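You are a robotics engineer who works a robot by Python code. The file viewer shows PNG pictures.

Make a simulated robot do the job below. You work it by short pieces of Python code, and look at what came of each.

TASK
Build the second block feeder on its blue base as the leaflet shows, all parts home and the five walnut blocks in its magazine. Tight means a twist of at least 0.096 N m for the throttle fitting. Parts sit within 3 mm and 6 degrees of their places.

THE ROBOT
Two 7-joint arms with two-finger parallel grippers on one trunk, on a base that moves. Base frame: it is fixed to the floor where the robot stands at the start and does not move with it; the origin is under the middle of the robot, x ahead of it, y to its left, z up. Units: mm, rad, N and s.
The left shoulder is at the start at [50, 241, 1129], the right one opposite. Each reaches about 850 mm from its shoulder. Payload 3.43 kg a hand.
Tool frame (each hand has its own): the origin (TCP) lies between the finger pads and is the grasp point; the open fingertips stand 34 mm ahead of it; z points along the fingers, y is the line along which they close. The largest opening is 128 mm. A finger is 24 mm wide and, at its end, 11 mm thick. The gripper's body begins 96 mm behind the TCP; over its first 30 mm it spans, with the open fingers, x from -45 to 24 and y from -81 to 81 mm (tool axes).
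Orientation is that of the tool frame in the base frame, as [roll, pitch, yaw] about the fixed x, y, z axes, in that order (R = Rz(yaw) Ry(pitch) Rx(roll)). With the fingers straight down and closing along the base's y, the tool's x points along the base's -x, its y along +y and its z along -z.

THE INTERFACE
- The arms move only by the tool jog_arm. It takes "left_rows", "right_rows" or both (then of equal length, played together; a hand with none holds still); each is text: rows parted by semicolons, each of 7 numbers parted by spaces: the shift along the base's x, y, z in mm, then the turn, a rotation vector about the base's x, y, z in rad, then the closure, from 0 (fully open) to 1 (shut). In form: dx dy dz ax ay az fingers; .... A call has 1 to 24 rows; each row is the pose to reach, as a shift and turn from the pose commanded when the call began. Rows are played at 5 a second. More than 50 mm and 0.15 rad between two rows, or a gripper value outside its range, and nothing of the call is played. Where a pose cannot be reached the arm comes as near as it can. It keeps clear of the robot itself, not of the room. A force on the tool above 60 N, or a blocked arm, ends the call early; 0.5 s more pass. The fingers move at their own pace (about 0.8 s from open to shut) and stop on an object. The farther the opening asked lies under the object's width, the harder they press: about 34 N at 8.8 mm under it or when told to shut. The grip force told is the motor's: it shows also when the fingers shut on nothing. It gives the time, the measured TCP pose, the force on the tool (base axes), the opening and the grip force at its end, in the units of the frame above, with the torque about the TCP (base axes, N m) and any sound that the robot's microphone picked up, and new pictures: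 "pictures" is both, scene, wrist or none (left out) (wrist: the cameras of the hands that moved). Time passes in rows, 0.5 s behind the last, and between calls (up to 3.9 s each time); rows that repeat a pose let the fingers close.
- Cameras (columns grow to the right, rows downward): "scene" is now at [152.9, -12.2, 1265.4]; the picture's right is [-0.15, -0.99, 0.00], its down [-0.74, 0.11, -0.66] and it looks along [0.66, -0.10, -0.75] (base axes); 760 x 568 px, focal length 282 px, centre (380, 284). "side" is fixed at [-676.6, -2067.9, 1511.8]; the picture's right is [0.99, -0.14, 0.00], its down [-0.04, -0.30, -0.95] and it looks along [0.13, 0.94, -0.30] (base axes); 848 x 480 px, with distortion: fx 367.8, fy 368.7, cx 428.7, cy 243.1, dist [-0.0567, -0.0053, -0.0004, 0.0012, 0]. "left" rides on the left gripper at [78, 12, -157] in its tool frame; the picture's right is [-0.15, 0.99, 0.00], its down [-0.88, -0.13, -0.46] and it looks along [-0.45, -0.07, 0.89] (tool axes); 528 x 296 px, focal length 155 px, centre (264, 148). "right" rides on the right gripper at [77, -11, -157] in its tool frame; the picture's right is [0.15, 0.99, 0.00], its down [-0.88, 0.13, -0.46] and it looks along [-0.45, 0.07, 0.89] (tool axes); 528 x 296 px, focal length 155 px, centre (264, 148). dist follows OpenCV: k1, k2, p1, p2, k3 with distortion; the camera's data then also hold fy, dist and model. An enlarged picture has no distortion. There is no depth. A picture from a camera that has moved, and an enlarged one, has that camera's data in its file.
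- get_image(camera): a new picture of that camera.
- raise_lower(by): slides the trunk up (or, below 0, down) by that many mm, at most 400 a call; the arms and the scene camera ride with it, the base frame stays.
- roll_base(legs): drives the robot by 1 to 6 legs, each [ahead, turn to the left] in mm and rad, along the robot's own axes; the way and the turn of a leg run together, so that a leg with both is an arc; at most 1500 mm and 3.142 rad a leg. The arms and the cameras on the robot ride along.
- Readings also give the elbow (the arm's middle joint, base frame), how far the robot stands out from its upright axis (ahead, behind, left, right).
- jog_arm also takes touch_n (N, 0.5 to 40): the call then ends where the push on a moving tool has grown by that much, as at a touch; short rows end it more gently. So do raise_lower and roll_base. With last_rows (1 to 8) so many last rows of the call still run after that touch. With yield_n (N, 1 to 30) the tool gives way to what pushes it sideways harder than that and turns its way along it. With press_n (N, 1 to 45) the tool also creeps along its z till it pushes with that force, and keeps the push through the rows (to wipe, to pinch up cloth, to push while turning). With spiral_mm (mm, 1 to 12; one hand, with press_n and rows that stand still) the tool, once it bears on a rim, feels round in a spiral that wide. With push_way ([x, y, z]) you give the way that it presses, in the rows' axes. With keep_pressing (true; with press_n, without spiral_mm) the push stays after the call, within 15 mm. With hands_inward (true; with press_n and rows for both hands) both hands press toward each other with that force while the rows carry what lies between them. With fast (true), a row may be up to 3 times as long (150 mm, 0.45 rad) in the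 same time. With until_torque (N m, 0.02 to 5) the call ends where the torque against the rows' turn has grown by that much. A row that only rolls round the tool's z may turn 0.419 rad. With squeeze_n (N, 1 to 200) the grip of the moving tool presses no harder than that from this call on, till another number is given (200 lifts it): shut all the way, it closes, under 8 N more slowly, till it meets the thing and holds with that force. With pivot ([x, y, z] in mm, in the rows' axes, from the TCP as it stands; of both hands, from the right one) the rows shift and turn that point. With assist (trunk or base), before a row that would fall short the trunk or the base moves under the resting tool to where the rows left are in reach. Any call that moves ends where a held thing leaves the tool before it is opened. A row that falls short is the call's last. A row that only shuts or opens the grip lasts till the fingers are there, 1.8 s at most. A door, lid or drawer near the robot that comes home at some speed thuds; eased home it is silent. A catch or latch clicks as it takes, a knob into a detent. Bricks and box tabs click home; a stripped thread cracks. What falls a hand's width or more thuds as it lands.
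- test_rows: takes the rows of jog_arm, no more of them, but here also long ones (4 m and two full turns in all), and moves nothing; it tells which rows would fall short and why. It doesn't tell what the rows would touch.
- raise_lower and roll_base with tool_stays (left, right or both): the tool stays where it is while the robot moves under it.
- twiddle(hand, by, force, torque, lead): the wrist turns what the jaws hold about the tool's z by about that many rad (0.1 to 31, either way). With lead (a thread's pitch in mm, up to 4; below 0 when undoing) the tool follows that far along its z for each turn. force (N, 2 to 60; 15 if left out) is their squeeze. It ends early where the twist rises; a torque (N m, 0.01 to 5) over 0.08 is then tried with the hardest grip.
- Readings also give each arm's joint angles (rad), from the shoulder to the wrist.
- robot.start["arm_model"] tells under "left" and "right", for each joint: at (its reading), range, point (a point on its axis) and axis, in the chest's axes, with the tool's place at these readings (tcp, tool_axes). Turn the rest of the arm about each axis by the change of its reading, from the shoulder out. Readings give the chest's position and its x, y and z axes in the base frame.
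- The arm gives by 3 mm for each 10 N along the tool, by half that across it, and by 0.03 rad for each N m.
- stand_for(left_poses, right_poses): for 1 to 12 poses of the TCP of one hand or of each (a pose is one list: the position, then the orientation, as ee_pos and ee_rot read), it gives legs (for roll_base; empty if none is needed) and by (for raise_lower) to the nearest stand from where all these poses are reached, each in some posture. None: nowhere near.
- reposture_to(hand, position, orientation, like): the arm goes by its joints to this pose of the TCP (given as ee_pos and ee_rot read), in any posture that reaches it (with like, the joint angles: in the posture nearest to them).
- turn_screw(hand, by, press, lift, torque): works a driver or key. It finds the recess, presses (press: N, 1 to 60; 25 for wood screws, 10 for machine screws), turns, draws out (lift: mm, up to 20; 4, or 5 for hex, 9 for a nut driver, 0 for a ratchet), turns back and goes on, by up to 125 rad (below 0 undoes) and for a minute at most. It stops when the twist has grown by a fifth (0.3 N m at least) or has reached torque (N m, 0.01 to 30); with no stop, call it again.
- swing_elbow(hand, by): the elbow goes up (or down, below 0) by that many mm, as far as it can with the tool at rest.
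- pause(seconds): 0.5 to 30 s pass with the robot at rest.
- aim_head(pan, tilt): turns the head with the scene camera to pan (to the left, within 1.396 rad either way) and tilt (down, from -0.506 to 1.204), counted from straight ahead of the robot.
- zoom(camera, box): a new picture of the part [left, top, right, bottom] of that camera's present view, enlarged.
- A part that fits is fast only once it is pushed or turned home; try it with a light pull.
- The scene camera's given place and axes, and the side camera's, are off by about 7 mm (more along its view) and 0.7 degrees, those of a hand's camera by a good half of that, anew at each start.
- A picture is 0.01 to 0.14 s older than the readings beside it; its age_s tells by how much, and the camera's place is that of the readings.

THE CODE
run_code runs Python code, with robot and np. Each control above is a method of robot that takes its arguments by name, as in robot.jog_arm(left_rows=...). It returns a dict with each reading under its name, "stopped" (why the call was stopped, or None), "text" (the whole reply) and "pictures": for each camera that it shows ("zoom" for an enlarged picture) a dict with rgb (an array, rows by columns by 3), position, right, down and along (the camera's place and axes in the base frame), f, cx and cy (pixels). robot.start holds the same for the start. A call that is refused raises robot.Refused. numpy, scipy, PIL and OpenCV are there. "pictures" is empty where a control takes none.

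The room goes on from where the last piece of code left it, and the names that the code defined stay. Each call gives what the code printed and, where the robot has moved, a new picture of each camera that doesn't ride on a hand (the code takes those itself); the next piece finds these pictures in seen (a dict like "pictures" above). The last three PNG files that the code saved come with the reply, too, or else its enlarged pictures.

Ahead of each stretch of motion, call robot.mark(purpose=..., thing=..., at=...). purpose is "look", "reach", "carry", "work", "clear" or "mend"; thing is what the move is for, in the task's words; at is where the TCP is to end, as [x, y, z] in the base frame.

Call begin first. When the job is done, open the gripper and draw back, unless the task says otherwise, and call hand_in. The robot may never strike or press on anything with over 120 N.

Request:
begin()

```text
The code runs in /workdir/runs/start0.
clock: 0.0
left_ee_pos: [436.0, 64.9, 1164.1]
left_ee_rot: [3.141, -0.001, -3.139]
left_contact_force: [0.1, 0.4, 0.7]
left_torque: [0.04, 0.0, -0.02]
left_width: 128.3
left_grip_force: 0.0
left_joint angles: [2.079, 0.291, -1.41, 1.34, -1.138, 1.957, -1.965]
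left_elbow: [312.9, 312.1, 1277.6]
right_ee_pos: [384.6, -214.7, 1126.4]
right_ee_rot: [-3.141, -0.001, 3.14]
right_contact_force: [0.0, -0.2, -0.9]
right_torque: [0.03, 0.0, -0.01]
right_width: 128.1
right_grip_force: 0.0
right_joint angles: [1.988, 0.801, -1.325, 1.806, -1.122, 2.011, -1.997]
right_elbow: [256.0, -449.5, 1224.9]
trunk travel left (down, up): [-300.0, 101.0]
robot x, y, heading: [3.4, -2.6, 0.003]
stands out: [481.0, 280.0, 378.0, 518.0]
chest position: [-0.5, -1.8, 1129.8]
chest axes: [[1.0, 0.0, 0.0], [0.0, 1.0, 0.0], [0.0, 0.0, 1.0]]
head pan, tilt: [-0.145, 0.846]
at 0 s; pictures: scene, side
```

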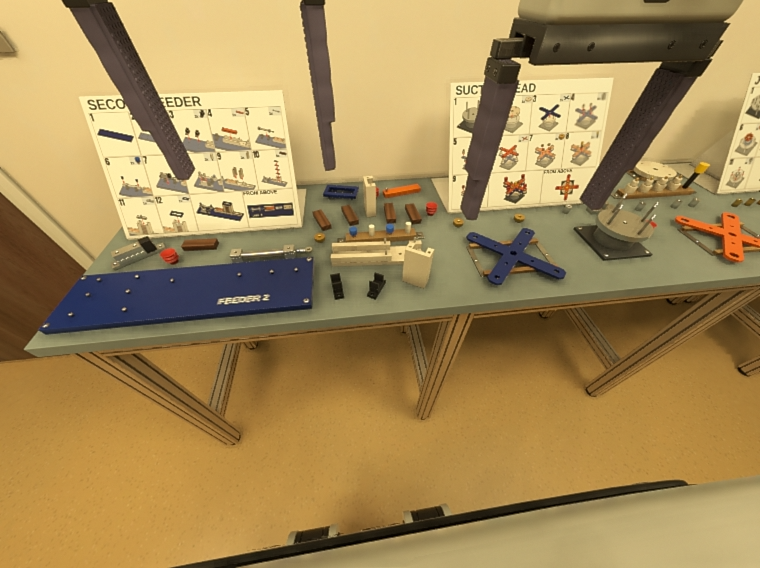

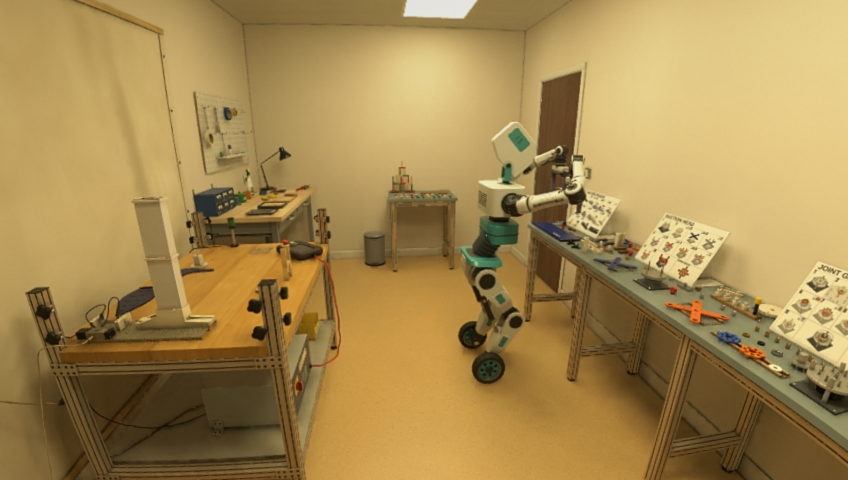

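```python
from PIL import Image
import cv2
print(robot.start.keys())
print(robot.start['arm_model'])
for k,v in robot.start['pictures'].items():
    print(k,{a:b for a,b in v.items() if a!='rgb'})
def Z(cam,box,name=None):
    r=robot.zoom(camera=cam,box=box)
    p=r['pictures']['zoom']
    if name: Image.fromarray(p['rgb']).save(name)
    return p
p=Z('scene',[70,80,310,250],'a.png')
print(p['rgb'].shape,{a:b for a,b in p.items() if a!='rgb'})
p=Z('scene',[290,165,460,310],'b.png')
p=Z('scene',[30,220,330,350],'c.png')
```

```text
dict_keys(['stopped', 'text', 'clock', 'left_ee_pos', 'left_ee_rot', 'left_contact_force', 'left_torque', 'left_width', 'left_grip_force', 'left_joint angles', 'left_elbow', 'right_ee_pos', 'right_ee_rot', 'right_contact_force', 'right_torque', 'right_width', 'right_grip_force', 'right_joint angles', 'right_elbow', 'trunk travel left (down, up)', 'robot x, y, heading', 'stands out', 'chest position', 'chest axes', 'head pan, tilt', 'pictures', 'arm_model'])
{'left': {'at': [2.07781, 0.29234, -1.4097, 1.33971, -1.13726, 1.95704, -1.96594], 'range': [[-1.15192, 2.96706], [-0.40143, 2.56563], [-2.56563, 2.56563], [0.03491, 2.51327], [-2.86234, 2.86234], [-2.00713, 2.00713], [-3.00197, 3.00197]], 'point': [[50.0, 176.7, 0.0], [50.0, 241.1, 0.0], [127.8, 268.0, 43.2], [312.9, 311.6, 149.7], [362.8, 239.5, 193.7], [435.8, 65.3, 270.7], [435.8, 65.3, 215.7]], 'axis': [[0.0, -1.0, 0.0], [-0.4856, 0.0, 0.8742], [-0.8371, -0.2882, -0.465], [0.5197, -0.1536, -0.8404], [-0.3579, 0.8541, -0.3774], [0.9223, 0.3864, 0.0], [-0.0003, 0.0007, 1.0]], 'slides': [False, False, False, False, False, False, False], 'tcp': [435.8, 65.1, 34.7], 'tool_axes': [[-1.0, -0.0015, -0.0003], [-0.0015, 1.0, -0.0007], [0.0003, -0.0007, -1.0]]}, 'right': {'at': [1.98793, 0.80111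, -1.32401, 1.80589, -1.12207, 2.00992, -1.99578], 'range': [[-1.15192, 2.96706], [-0.40143, 2.56563], [-2.56563, 2.56563], [0.03491, 2.51327], [-2.86234, 2.86234], [-2.00713, 2.00713], [-3.00197, 3.00197]], 'point': [[50.0, -176.8, 0.0], [50.0, -241.2, 0.0], [109.2, -307.9, 26.2], [258.0, -450.3, 97.5], [308.8, -382.1, 146.2], [385.3, -214.1, 233.1], [385.3, -214.0, 178.1]], 'axis': [[0.0, -1.0, 0.0], [0.4052, 0.0, -0.9142], [0.6362, -0.7182, 0.2819], [-0.5533, -0.17, 0.8155], [0.3748, 0.8235, 0.4259], [-0.9103, 0.414, 0.0006], [-0.0002, 0.001, -1.0]], 'slides': [False, False, False, False, False, False, False], 'tcp': [385.2, -213.8, -2.9], 'tool_axes': [[-1.0, 0.0018, 0.0002], [0.0018, 1.0, 0.001], [-0.0002, 0.001, -1.0]]}}
scene {'position': array([ 152.9,  -12.2, 1265.4]), 'right': array([-0.1452, -0.9894,  0.    ]), 'down': array([-0.7415,  0.1088, -0.6621]), 'along': array([ 0.6551, -0.0961, -0.7494]), 'f': 281.6, 'cx': 380.0, 'cy': 284.0, 'age_s': 0.046}
right {'position': array([ 308.4, -225.1, 1282.2]), 'right': array([-1.450e-01,  9.894e-01, -2.000e-04]), 'down': array([0.8799, 0.129 , 0.4571]), 'along': array([ 0.4523,  0.0662, -0.8894]), 'f': 155.0, 'cx': 264.0, 'cy': 148.0, 'age_s': 0.018}
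left {'position': array([ 357.8,   76.9, 1319.8]), 'right': array([ 1.441e-01,  9.895e-01, -2.000e-04]), 'down': array([ 0.8808, -0.1281,  0.4557]), 'along': array([ 0.4509, -0.0659, -0.8901]), 'f': 155.0, 'cx': 264.0, 'cy': 148.0, 'age_s': 0.044}
side {'position': array([ -676.6, -2067.9,  1511.8]), 'right': array([ 0.99  , -0.1412,  0.    ]), 'down': array([-0.0422, -0.296 , -0.9543]), 'along': array([ 0.1347,  0.9447, -0.299 ]), 'f': 367.8, 'cx': 428.7, 'cy': 243.1, 'fy': 368.7, 'dist': array([-0.0567, -0.0053, -0.0004,  0.0012,  0.    ]), 'model': 'radial', 'age_s': 0.099}
(568, 760, 3) {'position': array([ 152.9,  -12.2, 1265.4]), 'right': array([-0.1452, -0.9894,  0.    ]), 'down': array([-0.7415,  0.1088, -0.6621]), 'along': array([ 0.6551, -0.0961, -0.7494]), 'f': 891.7, 'cx': 981.7, 'cy': 660.8, 'age_s': 0.046}
at 0 s; pictures: a.png, b.png, c.png
```

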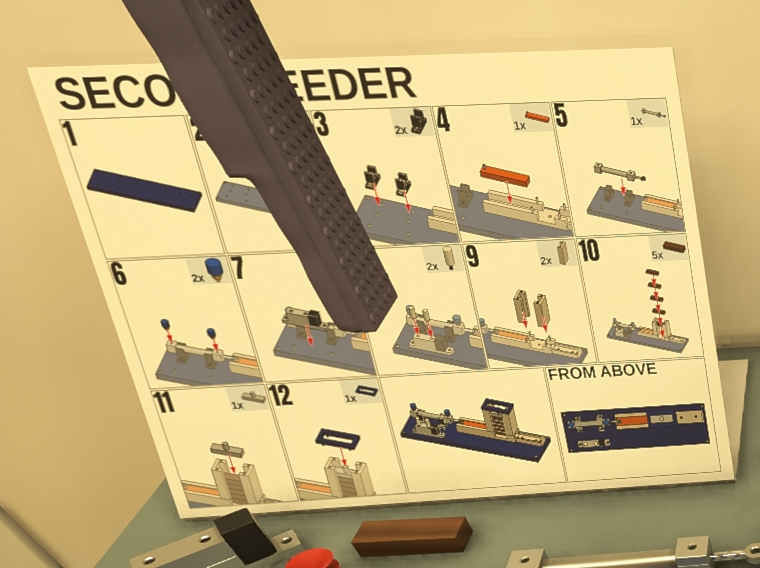

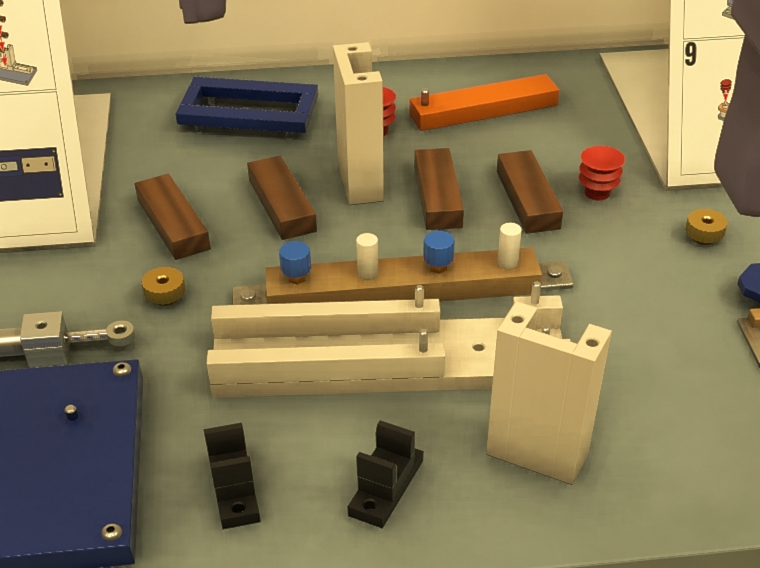

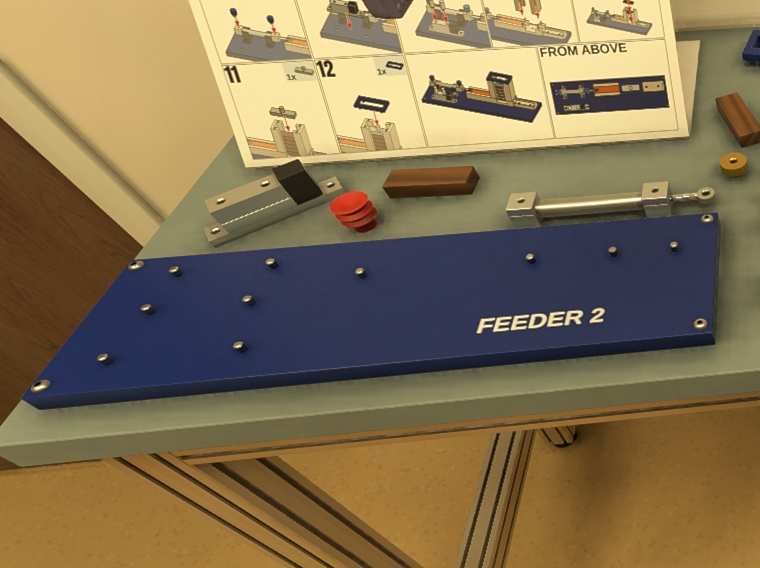

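```python
def G(cam,name=None):
    p=robot.get_image(camera=cam)['pictures'][cam]
    if name: Image.fromarray(p['rgb']).save(name)
    return p
l=G('left'); r=G('right')
Image.fromarray(np.vstack([l['rgb'],r['rgb']])).resize((1056,1184),Image.LANCZOS).save('a.png')
p=Z('scene',[180,100,290,182],'b.png')
p=Z('scene',[190,170,300,240],'c.png')
```

```text
at 0 s; pictures: a.png, b.png, c.png
```

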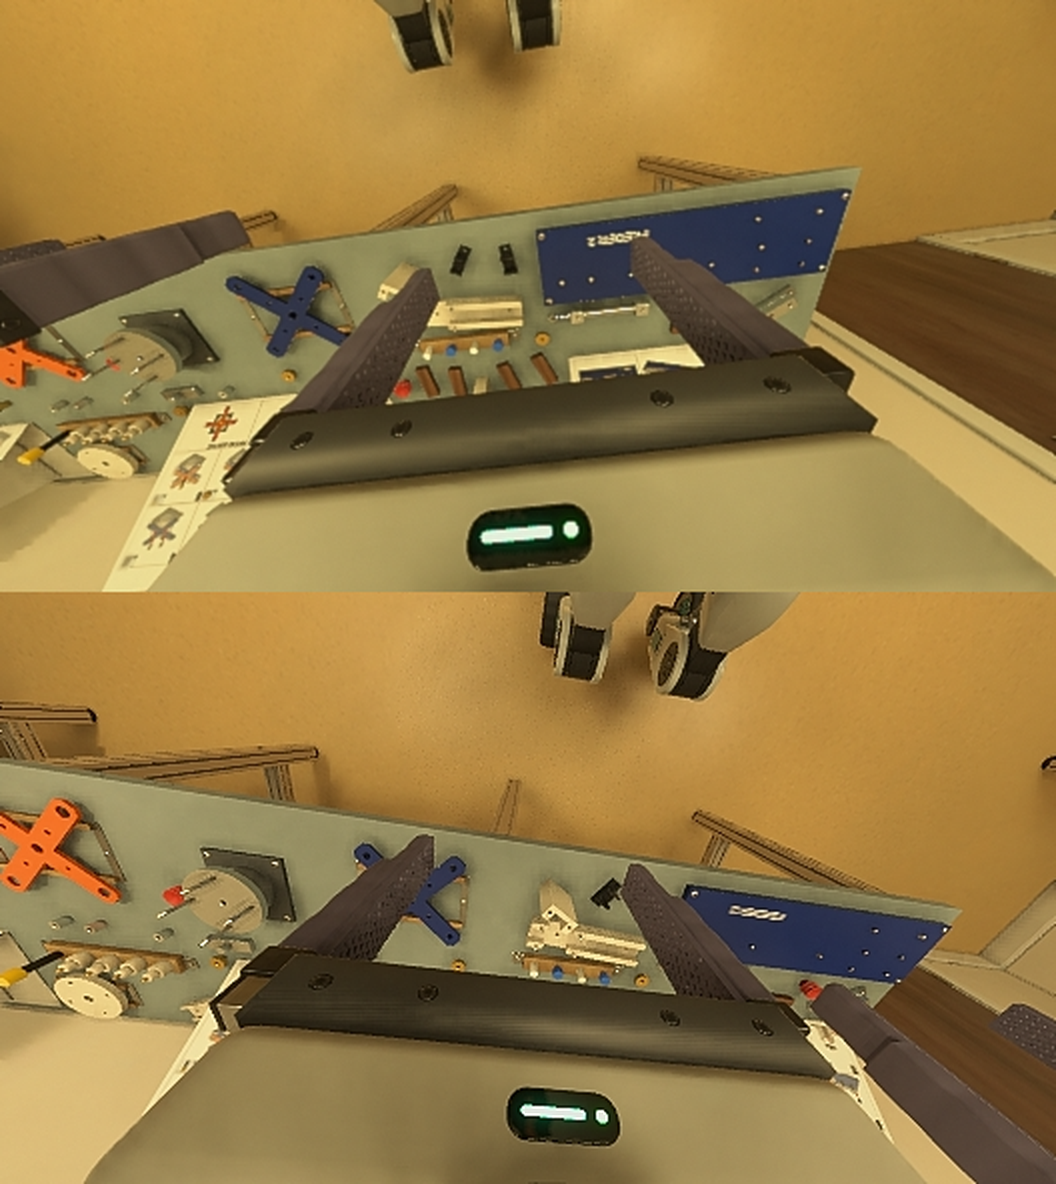

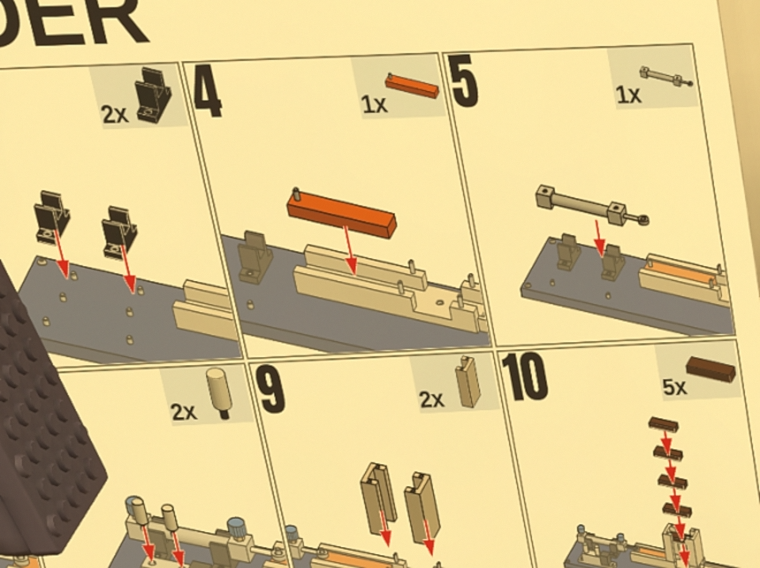

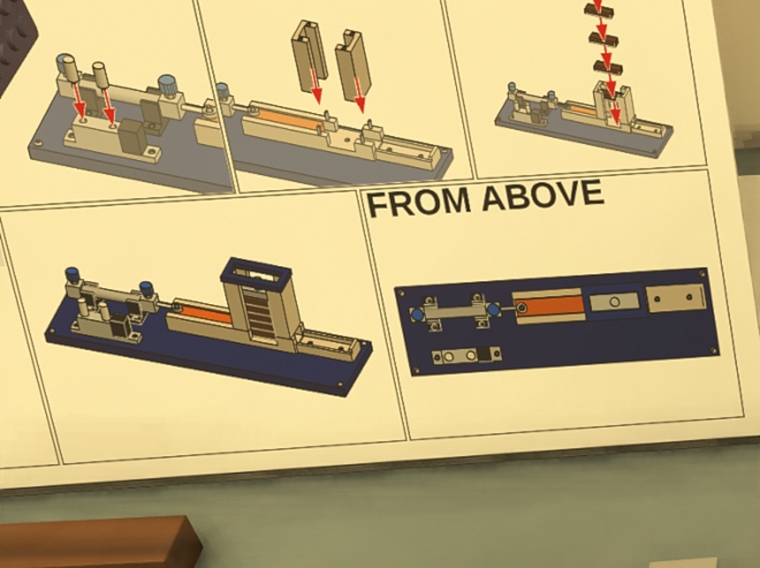

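```python
p=Z('scene',[95,145,215,235],'a.png')
p=Z('scene',[325,205,452,300],'b.png')
p=Z('scene',[310,165,437,260],'c.png')
```

```text
at 0 s; pictures: a.png, b.png, c.png
```

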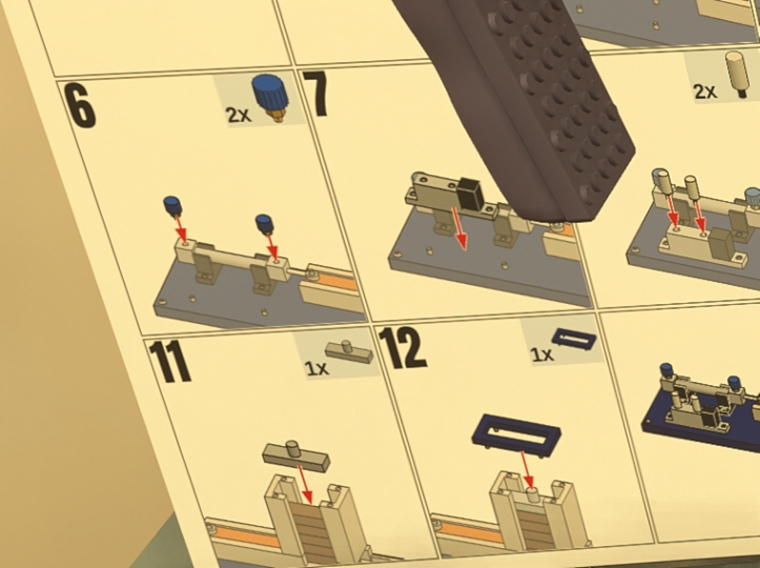

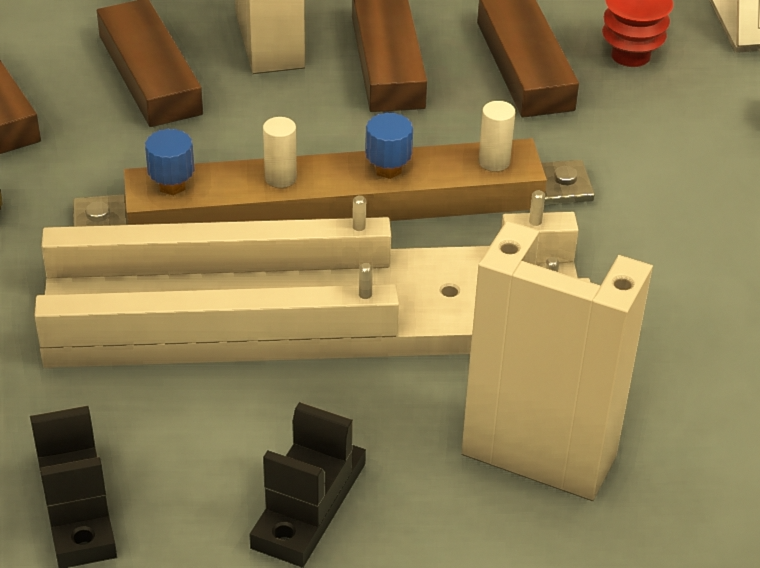

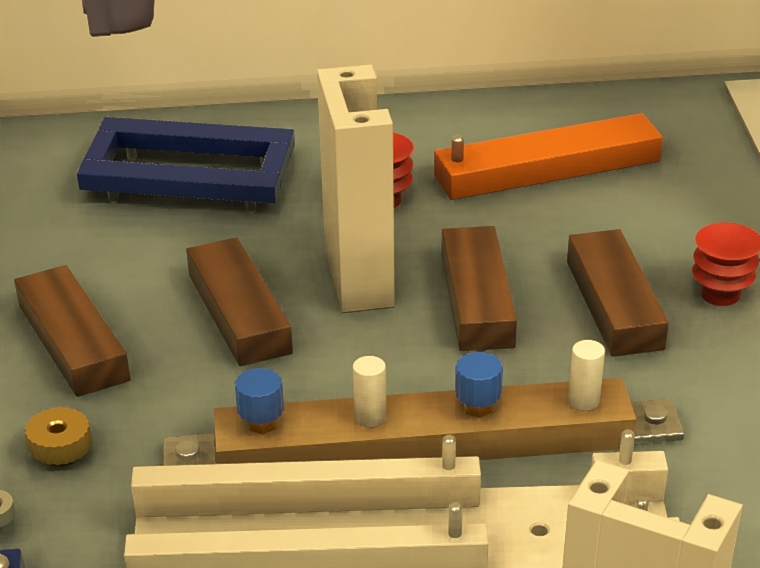

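```python
p=Z('scene',[65,225,192,320],'a.png')
p=Z('scene',[200,225,327,320],'b.png')
p=Z('side',[520,180,680,300],'c.png')
```

```text
at 0 s; pictures: a.png, b.png, c.png
```

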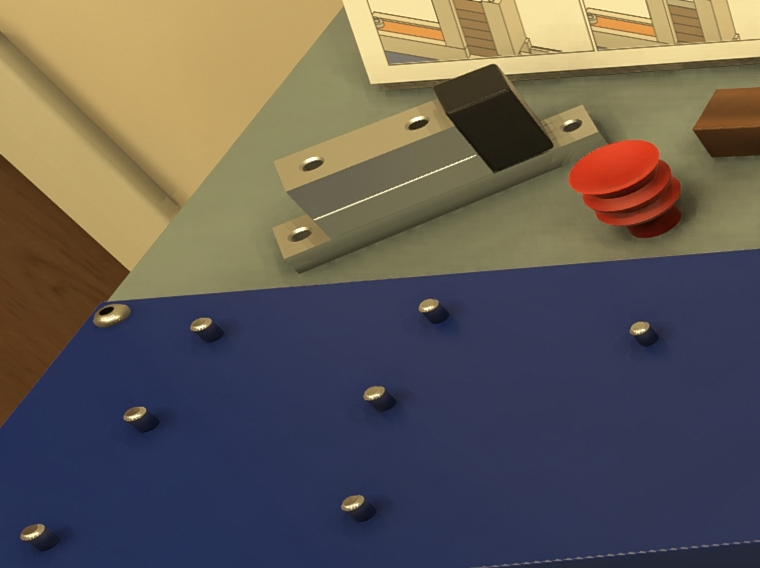

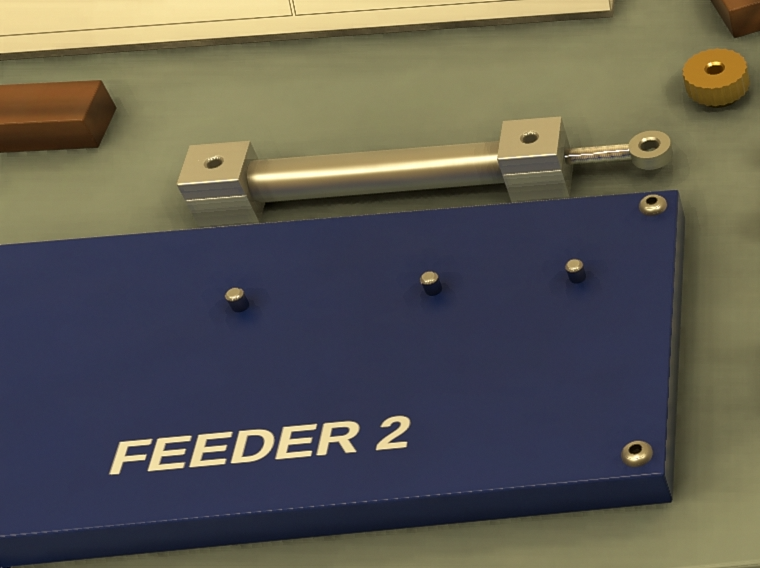

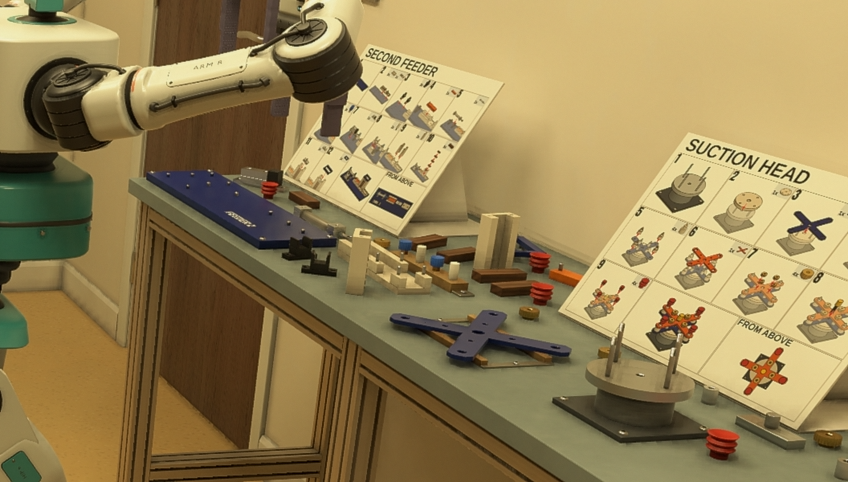

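```python
def ray(p,u,v):
    d=np.array(p['along'])+np.array(p['right'])*(u-p['cx'])/p['f']+np.array(p['down'])*(v-p['cy'])/p.get('fy',p['f'])
    return np.array(p['position'],float),d/np.linalg.norm(d)
def onz(p,u,v,z):
    o,d=ray(p,u,v); return o+d*(z-o[2])/d[2]
def proj(p,X):
    q=np.array(X,float)-p['position']; w=q@p['along']
    return np.array([p['cx']+p['f']*(q@p['right'])/w,p['cy']+p.get('fy',p['f'])*(q@p['down'])/w])
def tri(*obs):
    A=np.zeros((3,3));b=np.zeros(3);R=[]
    for p,u,v in obs:
        o,d=ray(p,u,v);M=np.eye(3)-np.outer(d,d);A+=M;b+=M@o;R.append((o,M))
    X=np.linalg.solve(A,b)
    return X,[round(float(np.linalg.norm(M@(X-o))),1) for o,M in R]
np.set_printoptions(precision=2,suppress=True,linewidth=160)
L1=Z('left',[255,75,435,175],'a.png')
R1=Z('right',[245,125,395,210],'b.png')
R2=Z('right',[30,110,250,220],'c.png')
```

```text
at 0 s; pictures: a.png, b.png, c.png
```

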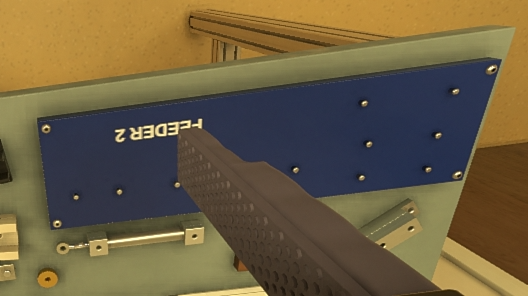

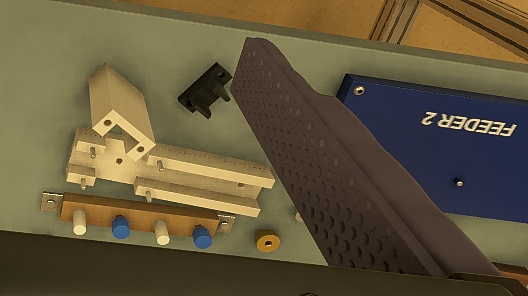

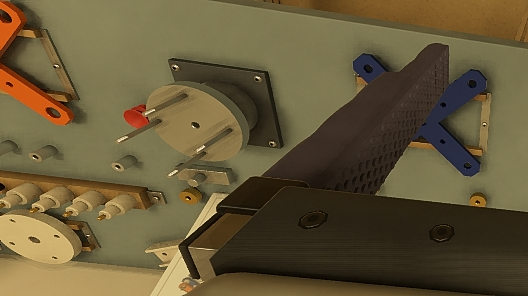

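```python
S0=robot.start['pictures']['scene']
SC=Z('scene',[30,220,330,350])
R3=Z('right',[330,130,490,210])
Image.fromarray(R3['rgb']).resize((1056,592),Image.LANCZOS).save('a.png')
print(tri((SC,699.5,323),(L1,46.5,128.5),(R1,359.5,90)))
print(tri((SC,706.5,218),(L1,57.5,224)))
print(tri((SC,40,385),(L1,492,69)))
print(tri((SC,136,265),(L1,458,175)))
p=Z('scene',[570,140,700,240],'b.png')
p=Z('side',[640,240,790,350],'c.png')
```

```text
(array([502.47,  77.99, 839.94]), [1.8, 2.8, 2.4])
(array([615.87,  76.22, 843.37]), [0.4, 0.4])
(array([497.37, 512.92, 860.85]), [1.2, 1.2])
(array([610.56, 513.09, 858.37]), [2.0, 2.0])
at 0 s; pictures: a.png, b.png, c.png
```

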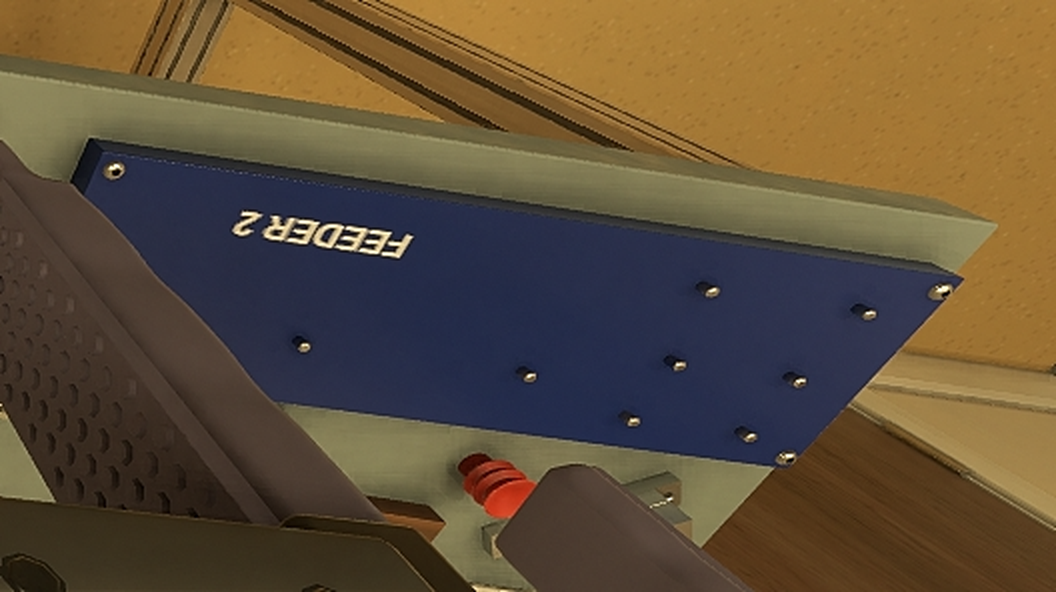

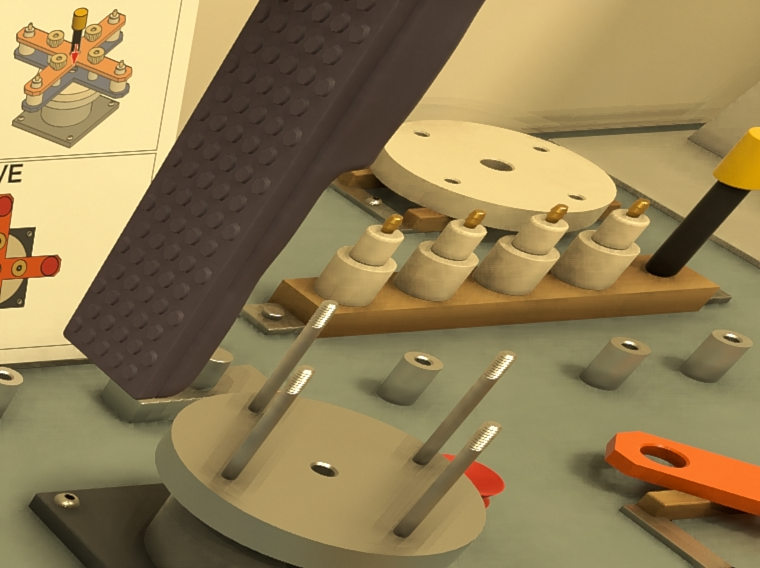

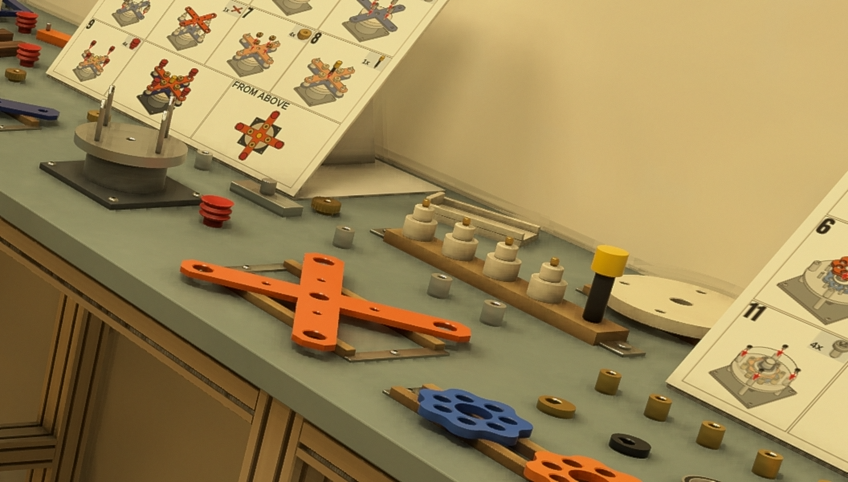

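```python
p=Z('side',[430,110,650,400],'a.png')
LF=Z('left',[180,105,350,175]); RF=Z('right',[180,105,350,175])
Image.fromarray(np.vstack([LF['rgb'],RF['rgb']])).resize((1056,1184),Image.LANCZOS).save('b.png')
p=Z('scene',[130,110,360,200],'c.png')
for nm,(u,v) in dict(front_l=(28,347),front_m=(450,310),front_r=(750,275),wall=(380,182),tray=(625,178),foll=(603,207),chan=(370,255),leaf_bl=(128,240),leaf_br=(303,229),leaf2bl=(450,212)).items():
    print(nm,onz(S0,u,v,832))
```

```text
front_l [476.77 550.35 832.  ]
front_m [ 447.28 -189.72  832.  ]
front_r [ 443.34 -845.13  832.  ]
wall [ 938.5  -127.45  832.  ]
tray [ 852.94 -876.85  832.  ]
foll [ 719.37 -705.63  832.  ]
chan [621.55 -58.12 832.  ]
leaf_bl [757.36 505.98 832.  ]
leaf_br [739.75  94.87 832.  ]
leaf2bl [ 757.   -288.52  832.  ]
at 0 s; pictures: a.png, b.png, c.png
```

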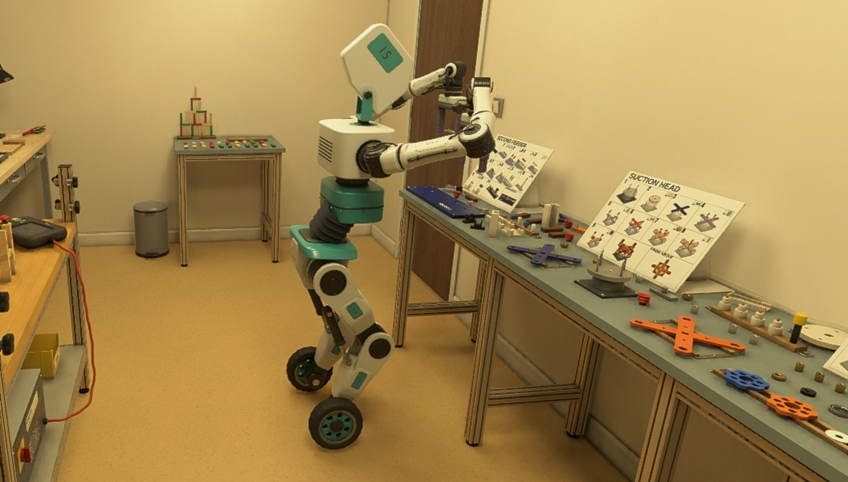

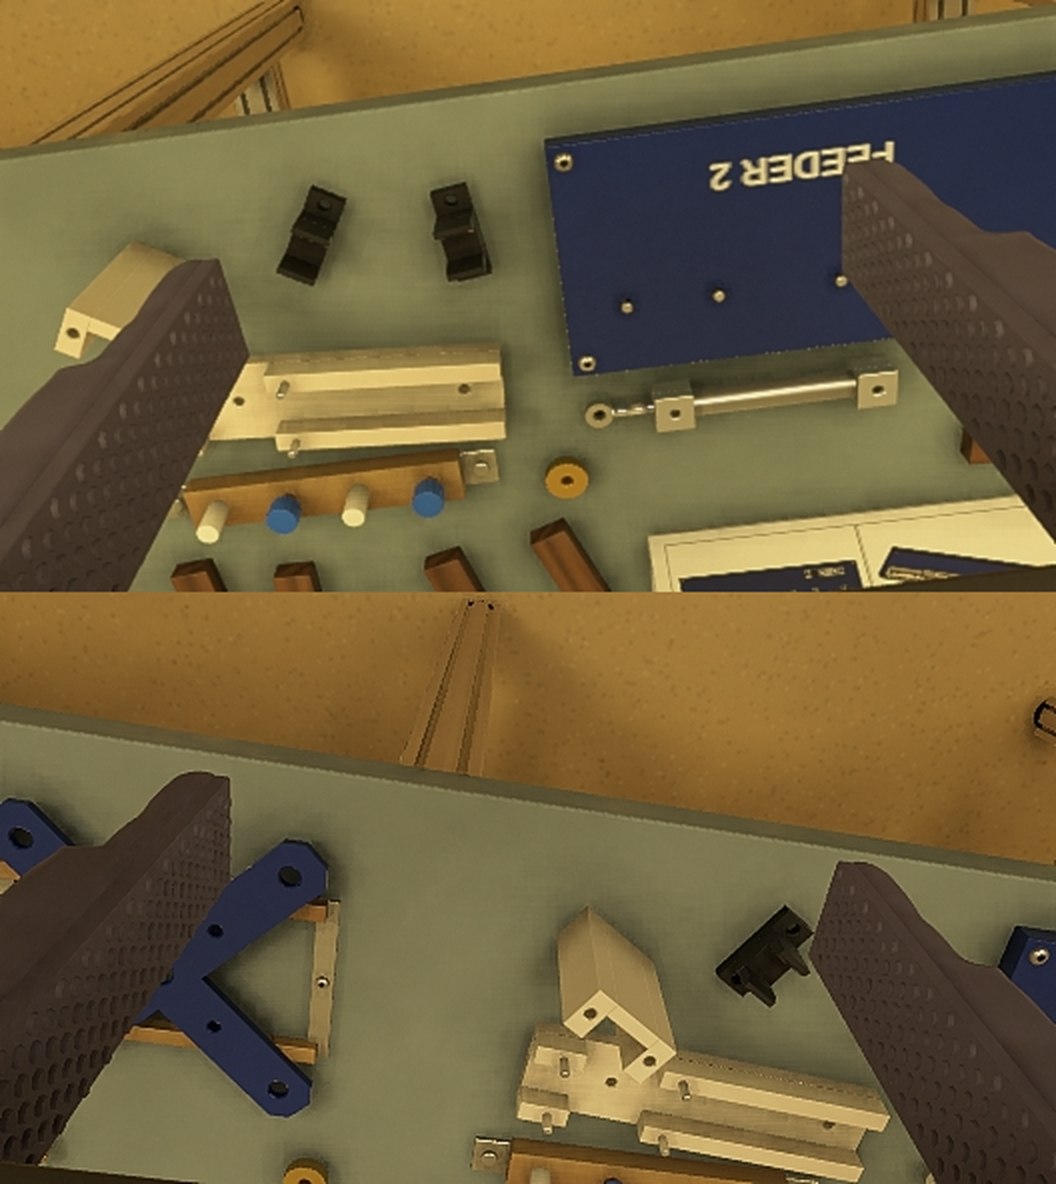

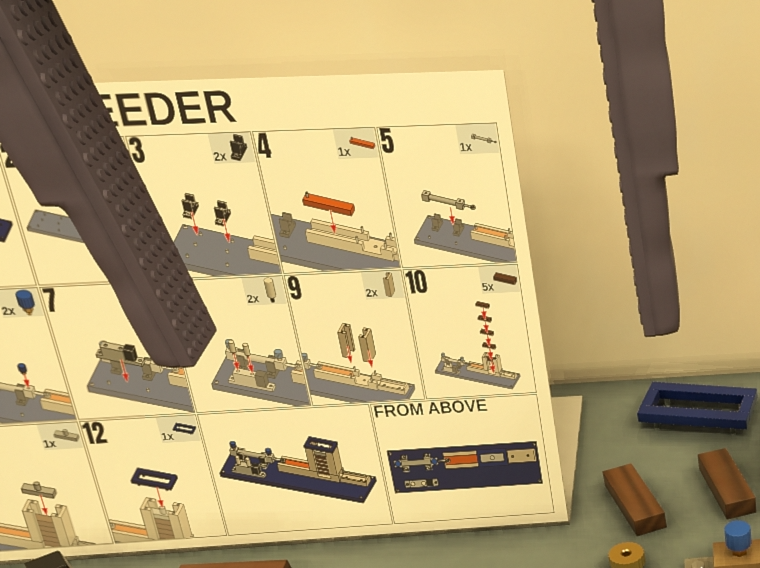

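```python
p=Z('side',[560,185,640,240],'a.png')
p=Z('side',[700,265,780,320],'b.png')
print(robot.stand_for(right_poses=[[850,-860,900,np.pi,0,np.pi],[720,-700,900,np.pi,0,np.pi]])['text'])
print(robot.stand_for(left_poses=[[560,470,900,np.pi,0,np.pi],[680,470,900,np.pi,0,np.pi],[700,350,900,np.pi,0,np.pi]],right_poses=[[860,-150,900,np.pi,0,np.pi],[580,150,900,np.pi,0,np.pi]])['text'])
```

```text
legs: [[0.0, -1.052], [604.7, 0.0], [0.0, 1.052]]
by: 0.0
legs: [[0.0, 0.244], [309.2, 0.0], [0.0, 0.017]]
by: 0.0
at 0 s; pictures: scene, side, a.png, b.png
```

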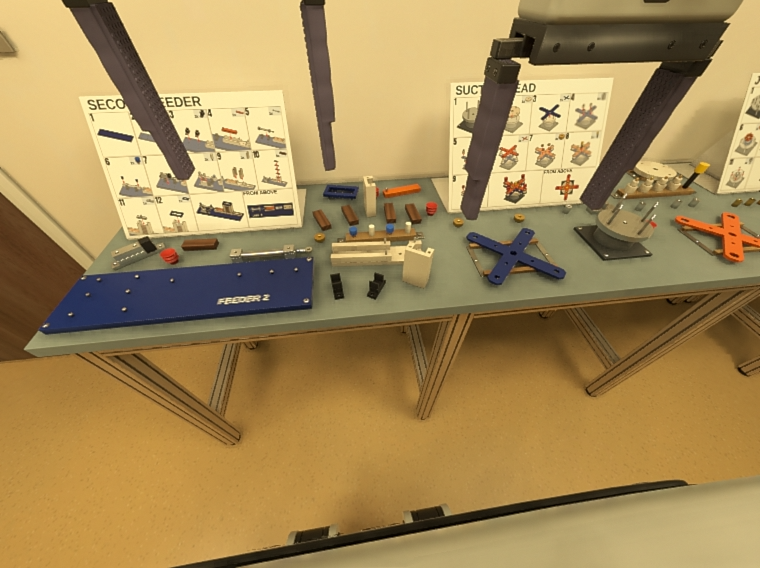

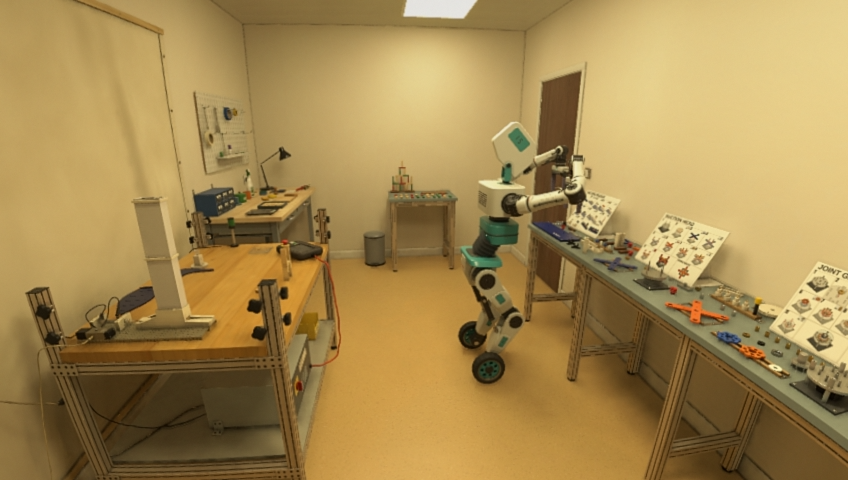

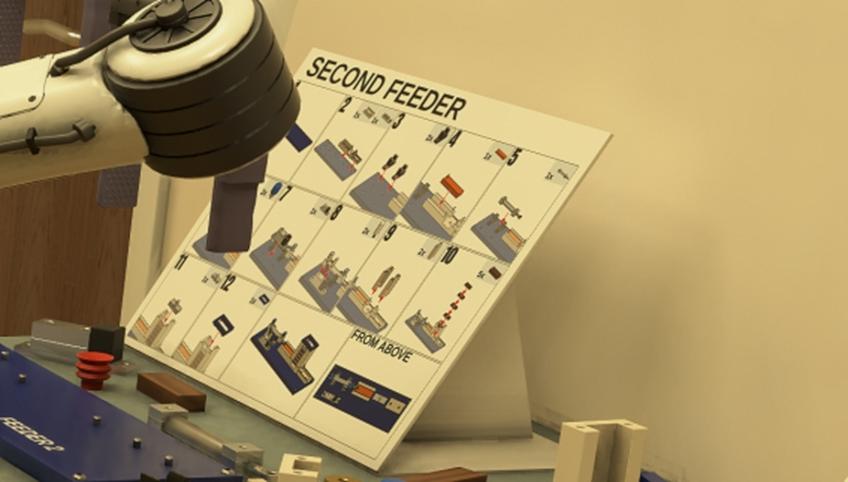

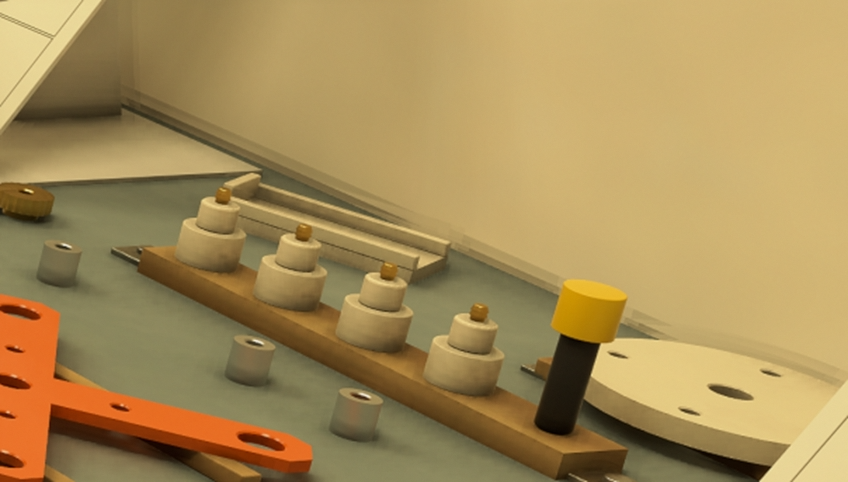

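```python
import time
SZ={'scene':(760,568),'left':(528,296),'right':(528,296),'side':(848,480)}
def mosaic(cam,box,k=6):
    """sharp picture of box (native px) at k times"""
    W,H=SZ[cam]; base=G(cam)
    l,t,r,b=box; tw,th=W/k,H/k
    out=np.zeros((int((b-t)*k),int((r-l)*k),3),np.float32); wt=np.zeros(out.shape[:2],np.float32)
    P={a:base[a] for a in ('position','right','down','along')}
    P.update(f=base['f']*k,cx=(base['cx']-l)*k,cy=(base['cy']-t)*k,cam=cam)
    nx=max(1,int(np.ceil((r-l-tw)/(tw*.92)-1e-6))+1); ny=max(1,int(np.ceil((b-t-th)/(th*.92)-1e-6))+1)
    for y0 in (np.linspace(t,b-th,ny) if ny>1 else [min(t,H-th)]):
        for x0 in (np.linspace(l,r-tw,nx) if nx>1 else [min(l,W-tw)]):
            z=robot.zoom(camera=cam,box=[float(x0),float(y0),float(x0+tw),float(y0+th)])['pictures']['zoom']
            s=P['f']/z['f']
            M=np.array([[s,0,P['cx']-s*z['cx']+0.5*s-0.5],[0,s,P['cy']-s*z['cy']+0.5*s-0.5]])
            w=np.outer(np.minimum(np.arange(H)+1,H-np.arange(H)).clip(0,15),np.minimum(np.arange(W)+1,W-np.arange(W)).clip(0,15)).astype(np.float32)
            ww=cv2.warpAffine(w,M,out.shape[1::-1])
            out+=cv2.warpAffine(z['rgb'].astype(np.float32),M,out.shape[1::-1],flags=cv2.INTER_CUBIC,borderMode=cv2.BORDER_REPLICATE)*ww[...,None]; wt+=ww
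    P['rgb']=(out/np.maximum(wt,1e-6)[...,None]).clip(0,255).astype(np.uint8)
    return P
t0=time.time()
z=robot.zoom(camera='scene',box=[100,100,100+760/6,100+568/6]); print(z['text']); print({a:b for a,b in z['pictures']['zoom'].items() if a!='rgb'})
MS0=mosaic('scene',[30,170,460,345]); print(time.time()-t0)
ML0=mosaic('left',[185,85,435,200]); print(time.time()-t0)
MR0=mosaic('right',[190,115,490,210]); print(time.time()-t0)
Image.fromarray(MS0['rgb']).save('a.png');Image.fromarray(ML0['rgb']).save('b.png');Image.fromarray(MR0['rgb']).save('c.png')
```

```text
6.00 times; it has an f, cx and cy of its own
{'position': array([ 152.9,  -12.2, 1265.4]), 'right': array([-0.15, -0.99,  0.  ]), 'down': array([-0.74,  0.11, -0.66]), 'along': array([ 0.66, -0.1 , -0.75]), 'f': 1688.9, 'cx': 1679.4, 'cy': 1103.6, 'age_s': 0.046}
20.24619483947754
32.52000284194946
43.21048140525818
at 0 s; pictures: b.png, c.png
```

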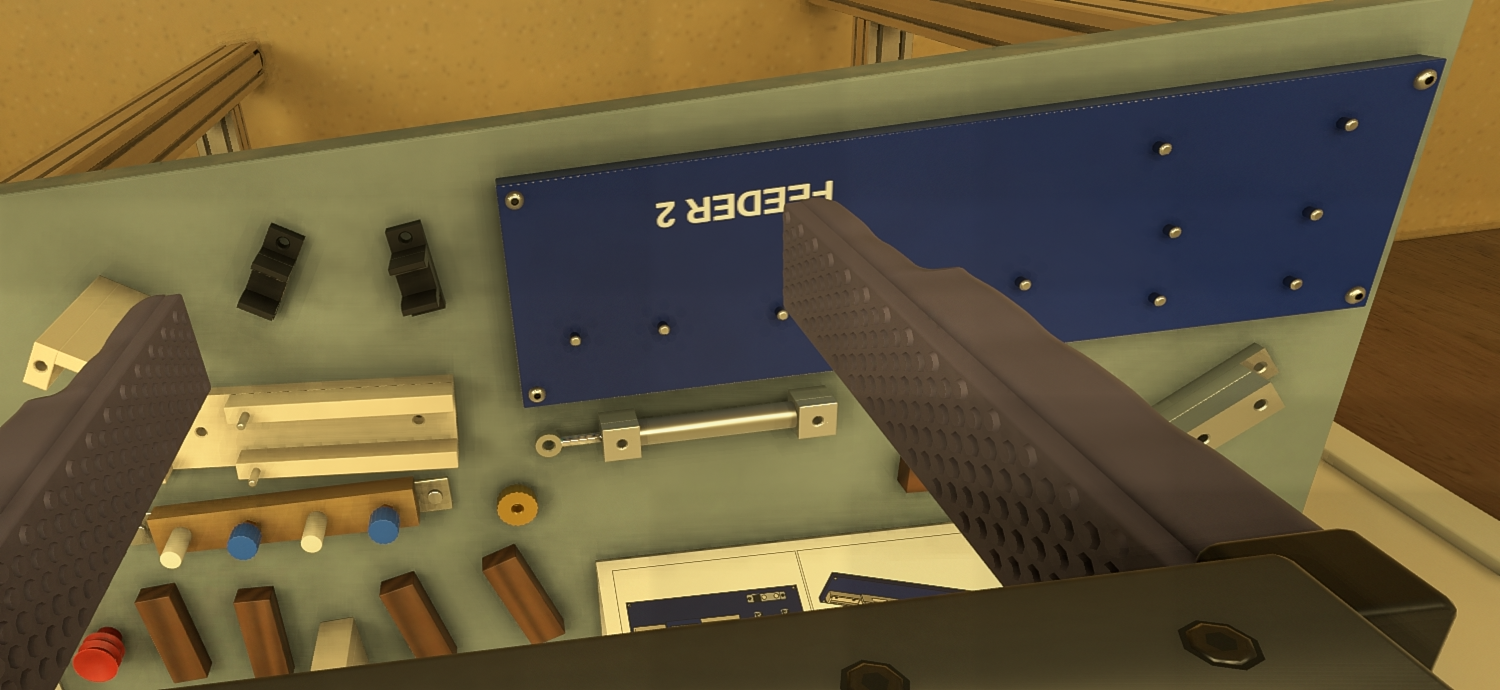

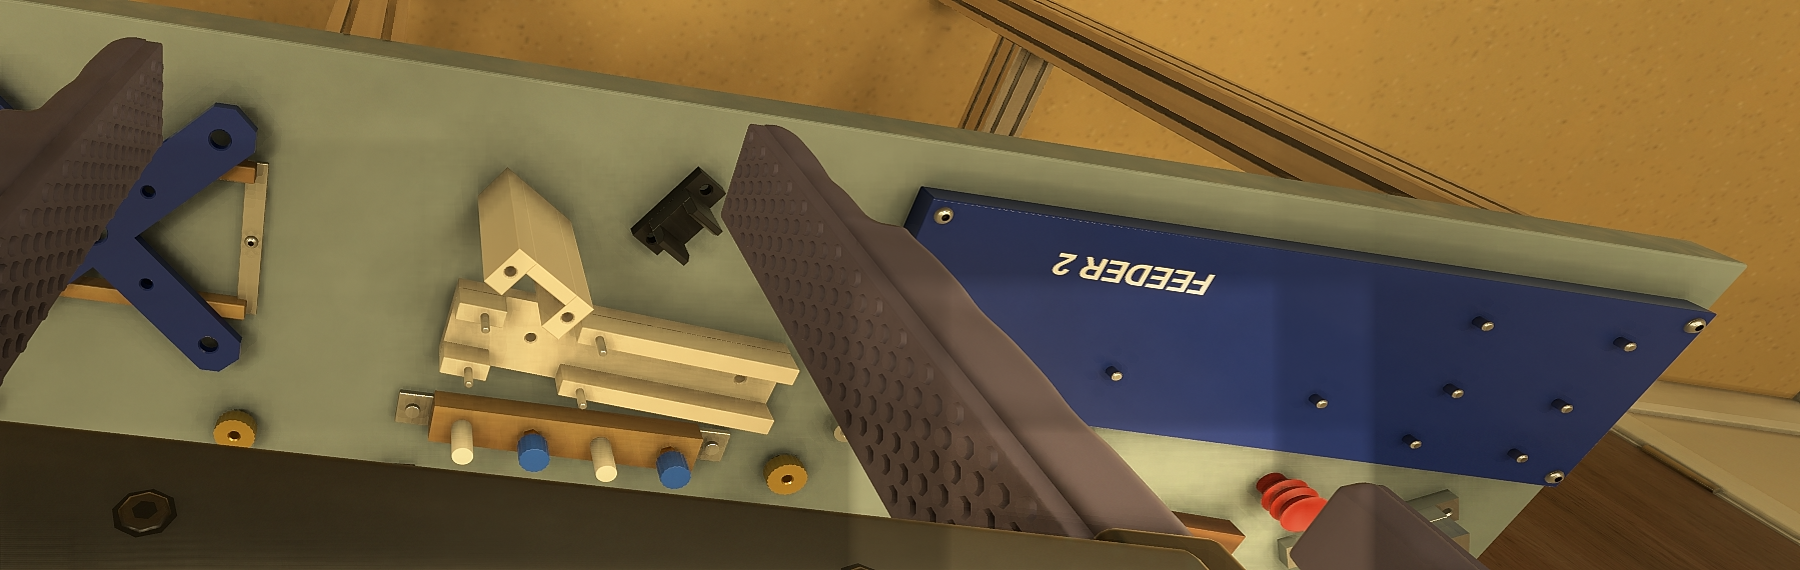

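```python
Image.fromarray(MS0['rgb'][300:1050,0:1400]).save('a.png')
Image.fromarray(MS0['rgb'][0:900,1180:2580]).save('b.png')
```

```text
at 0 s; pictures: a.png, b.png
```

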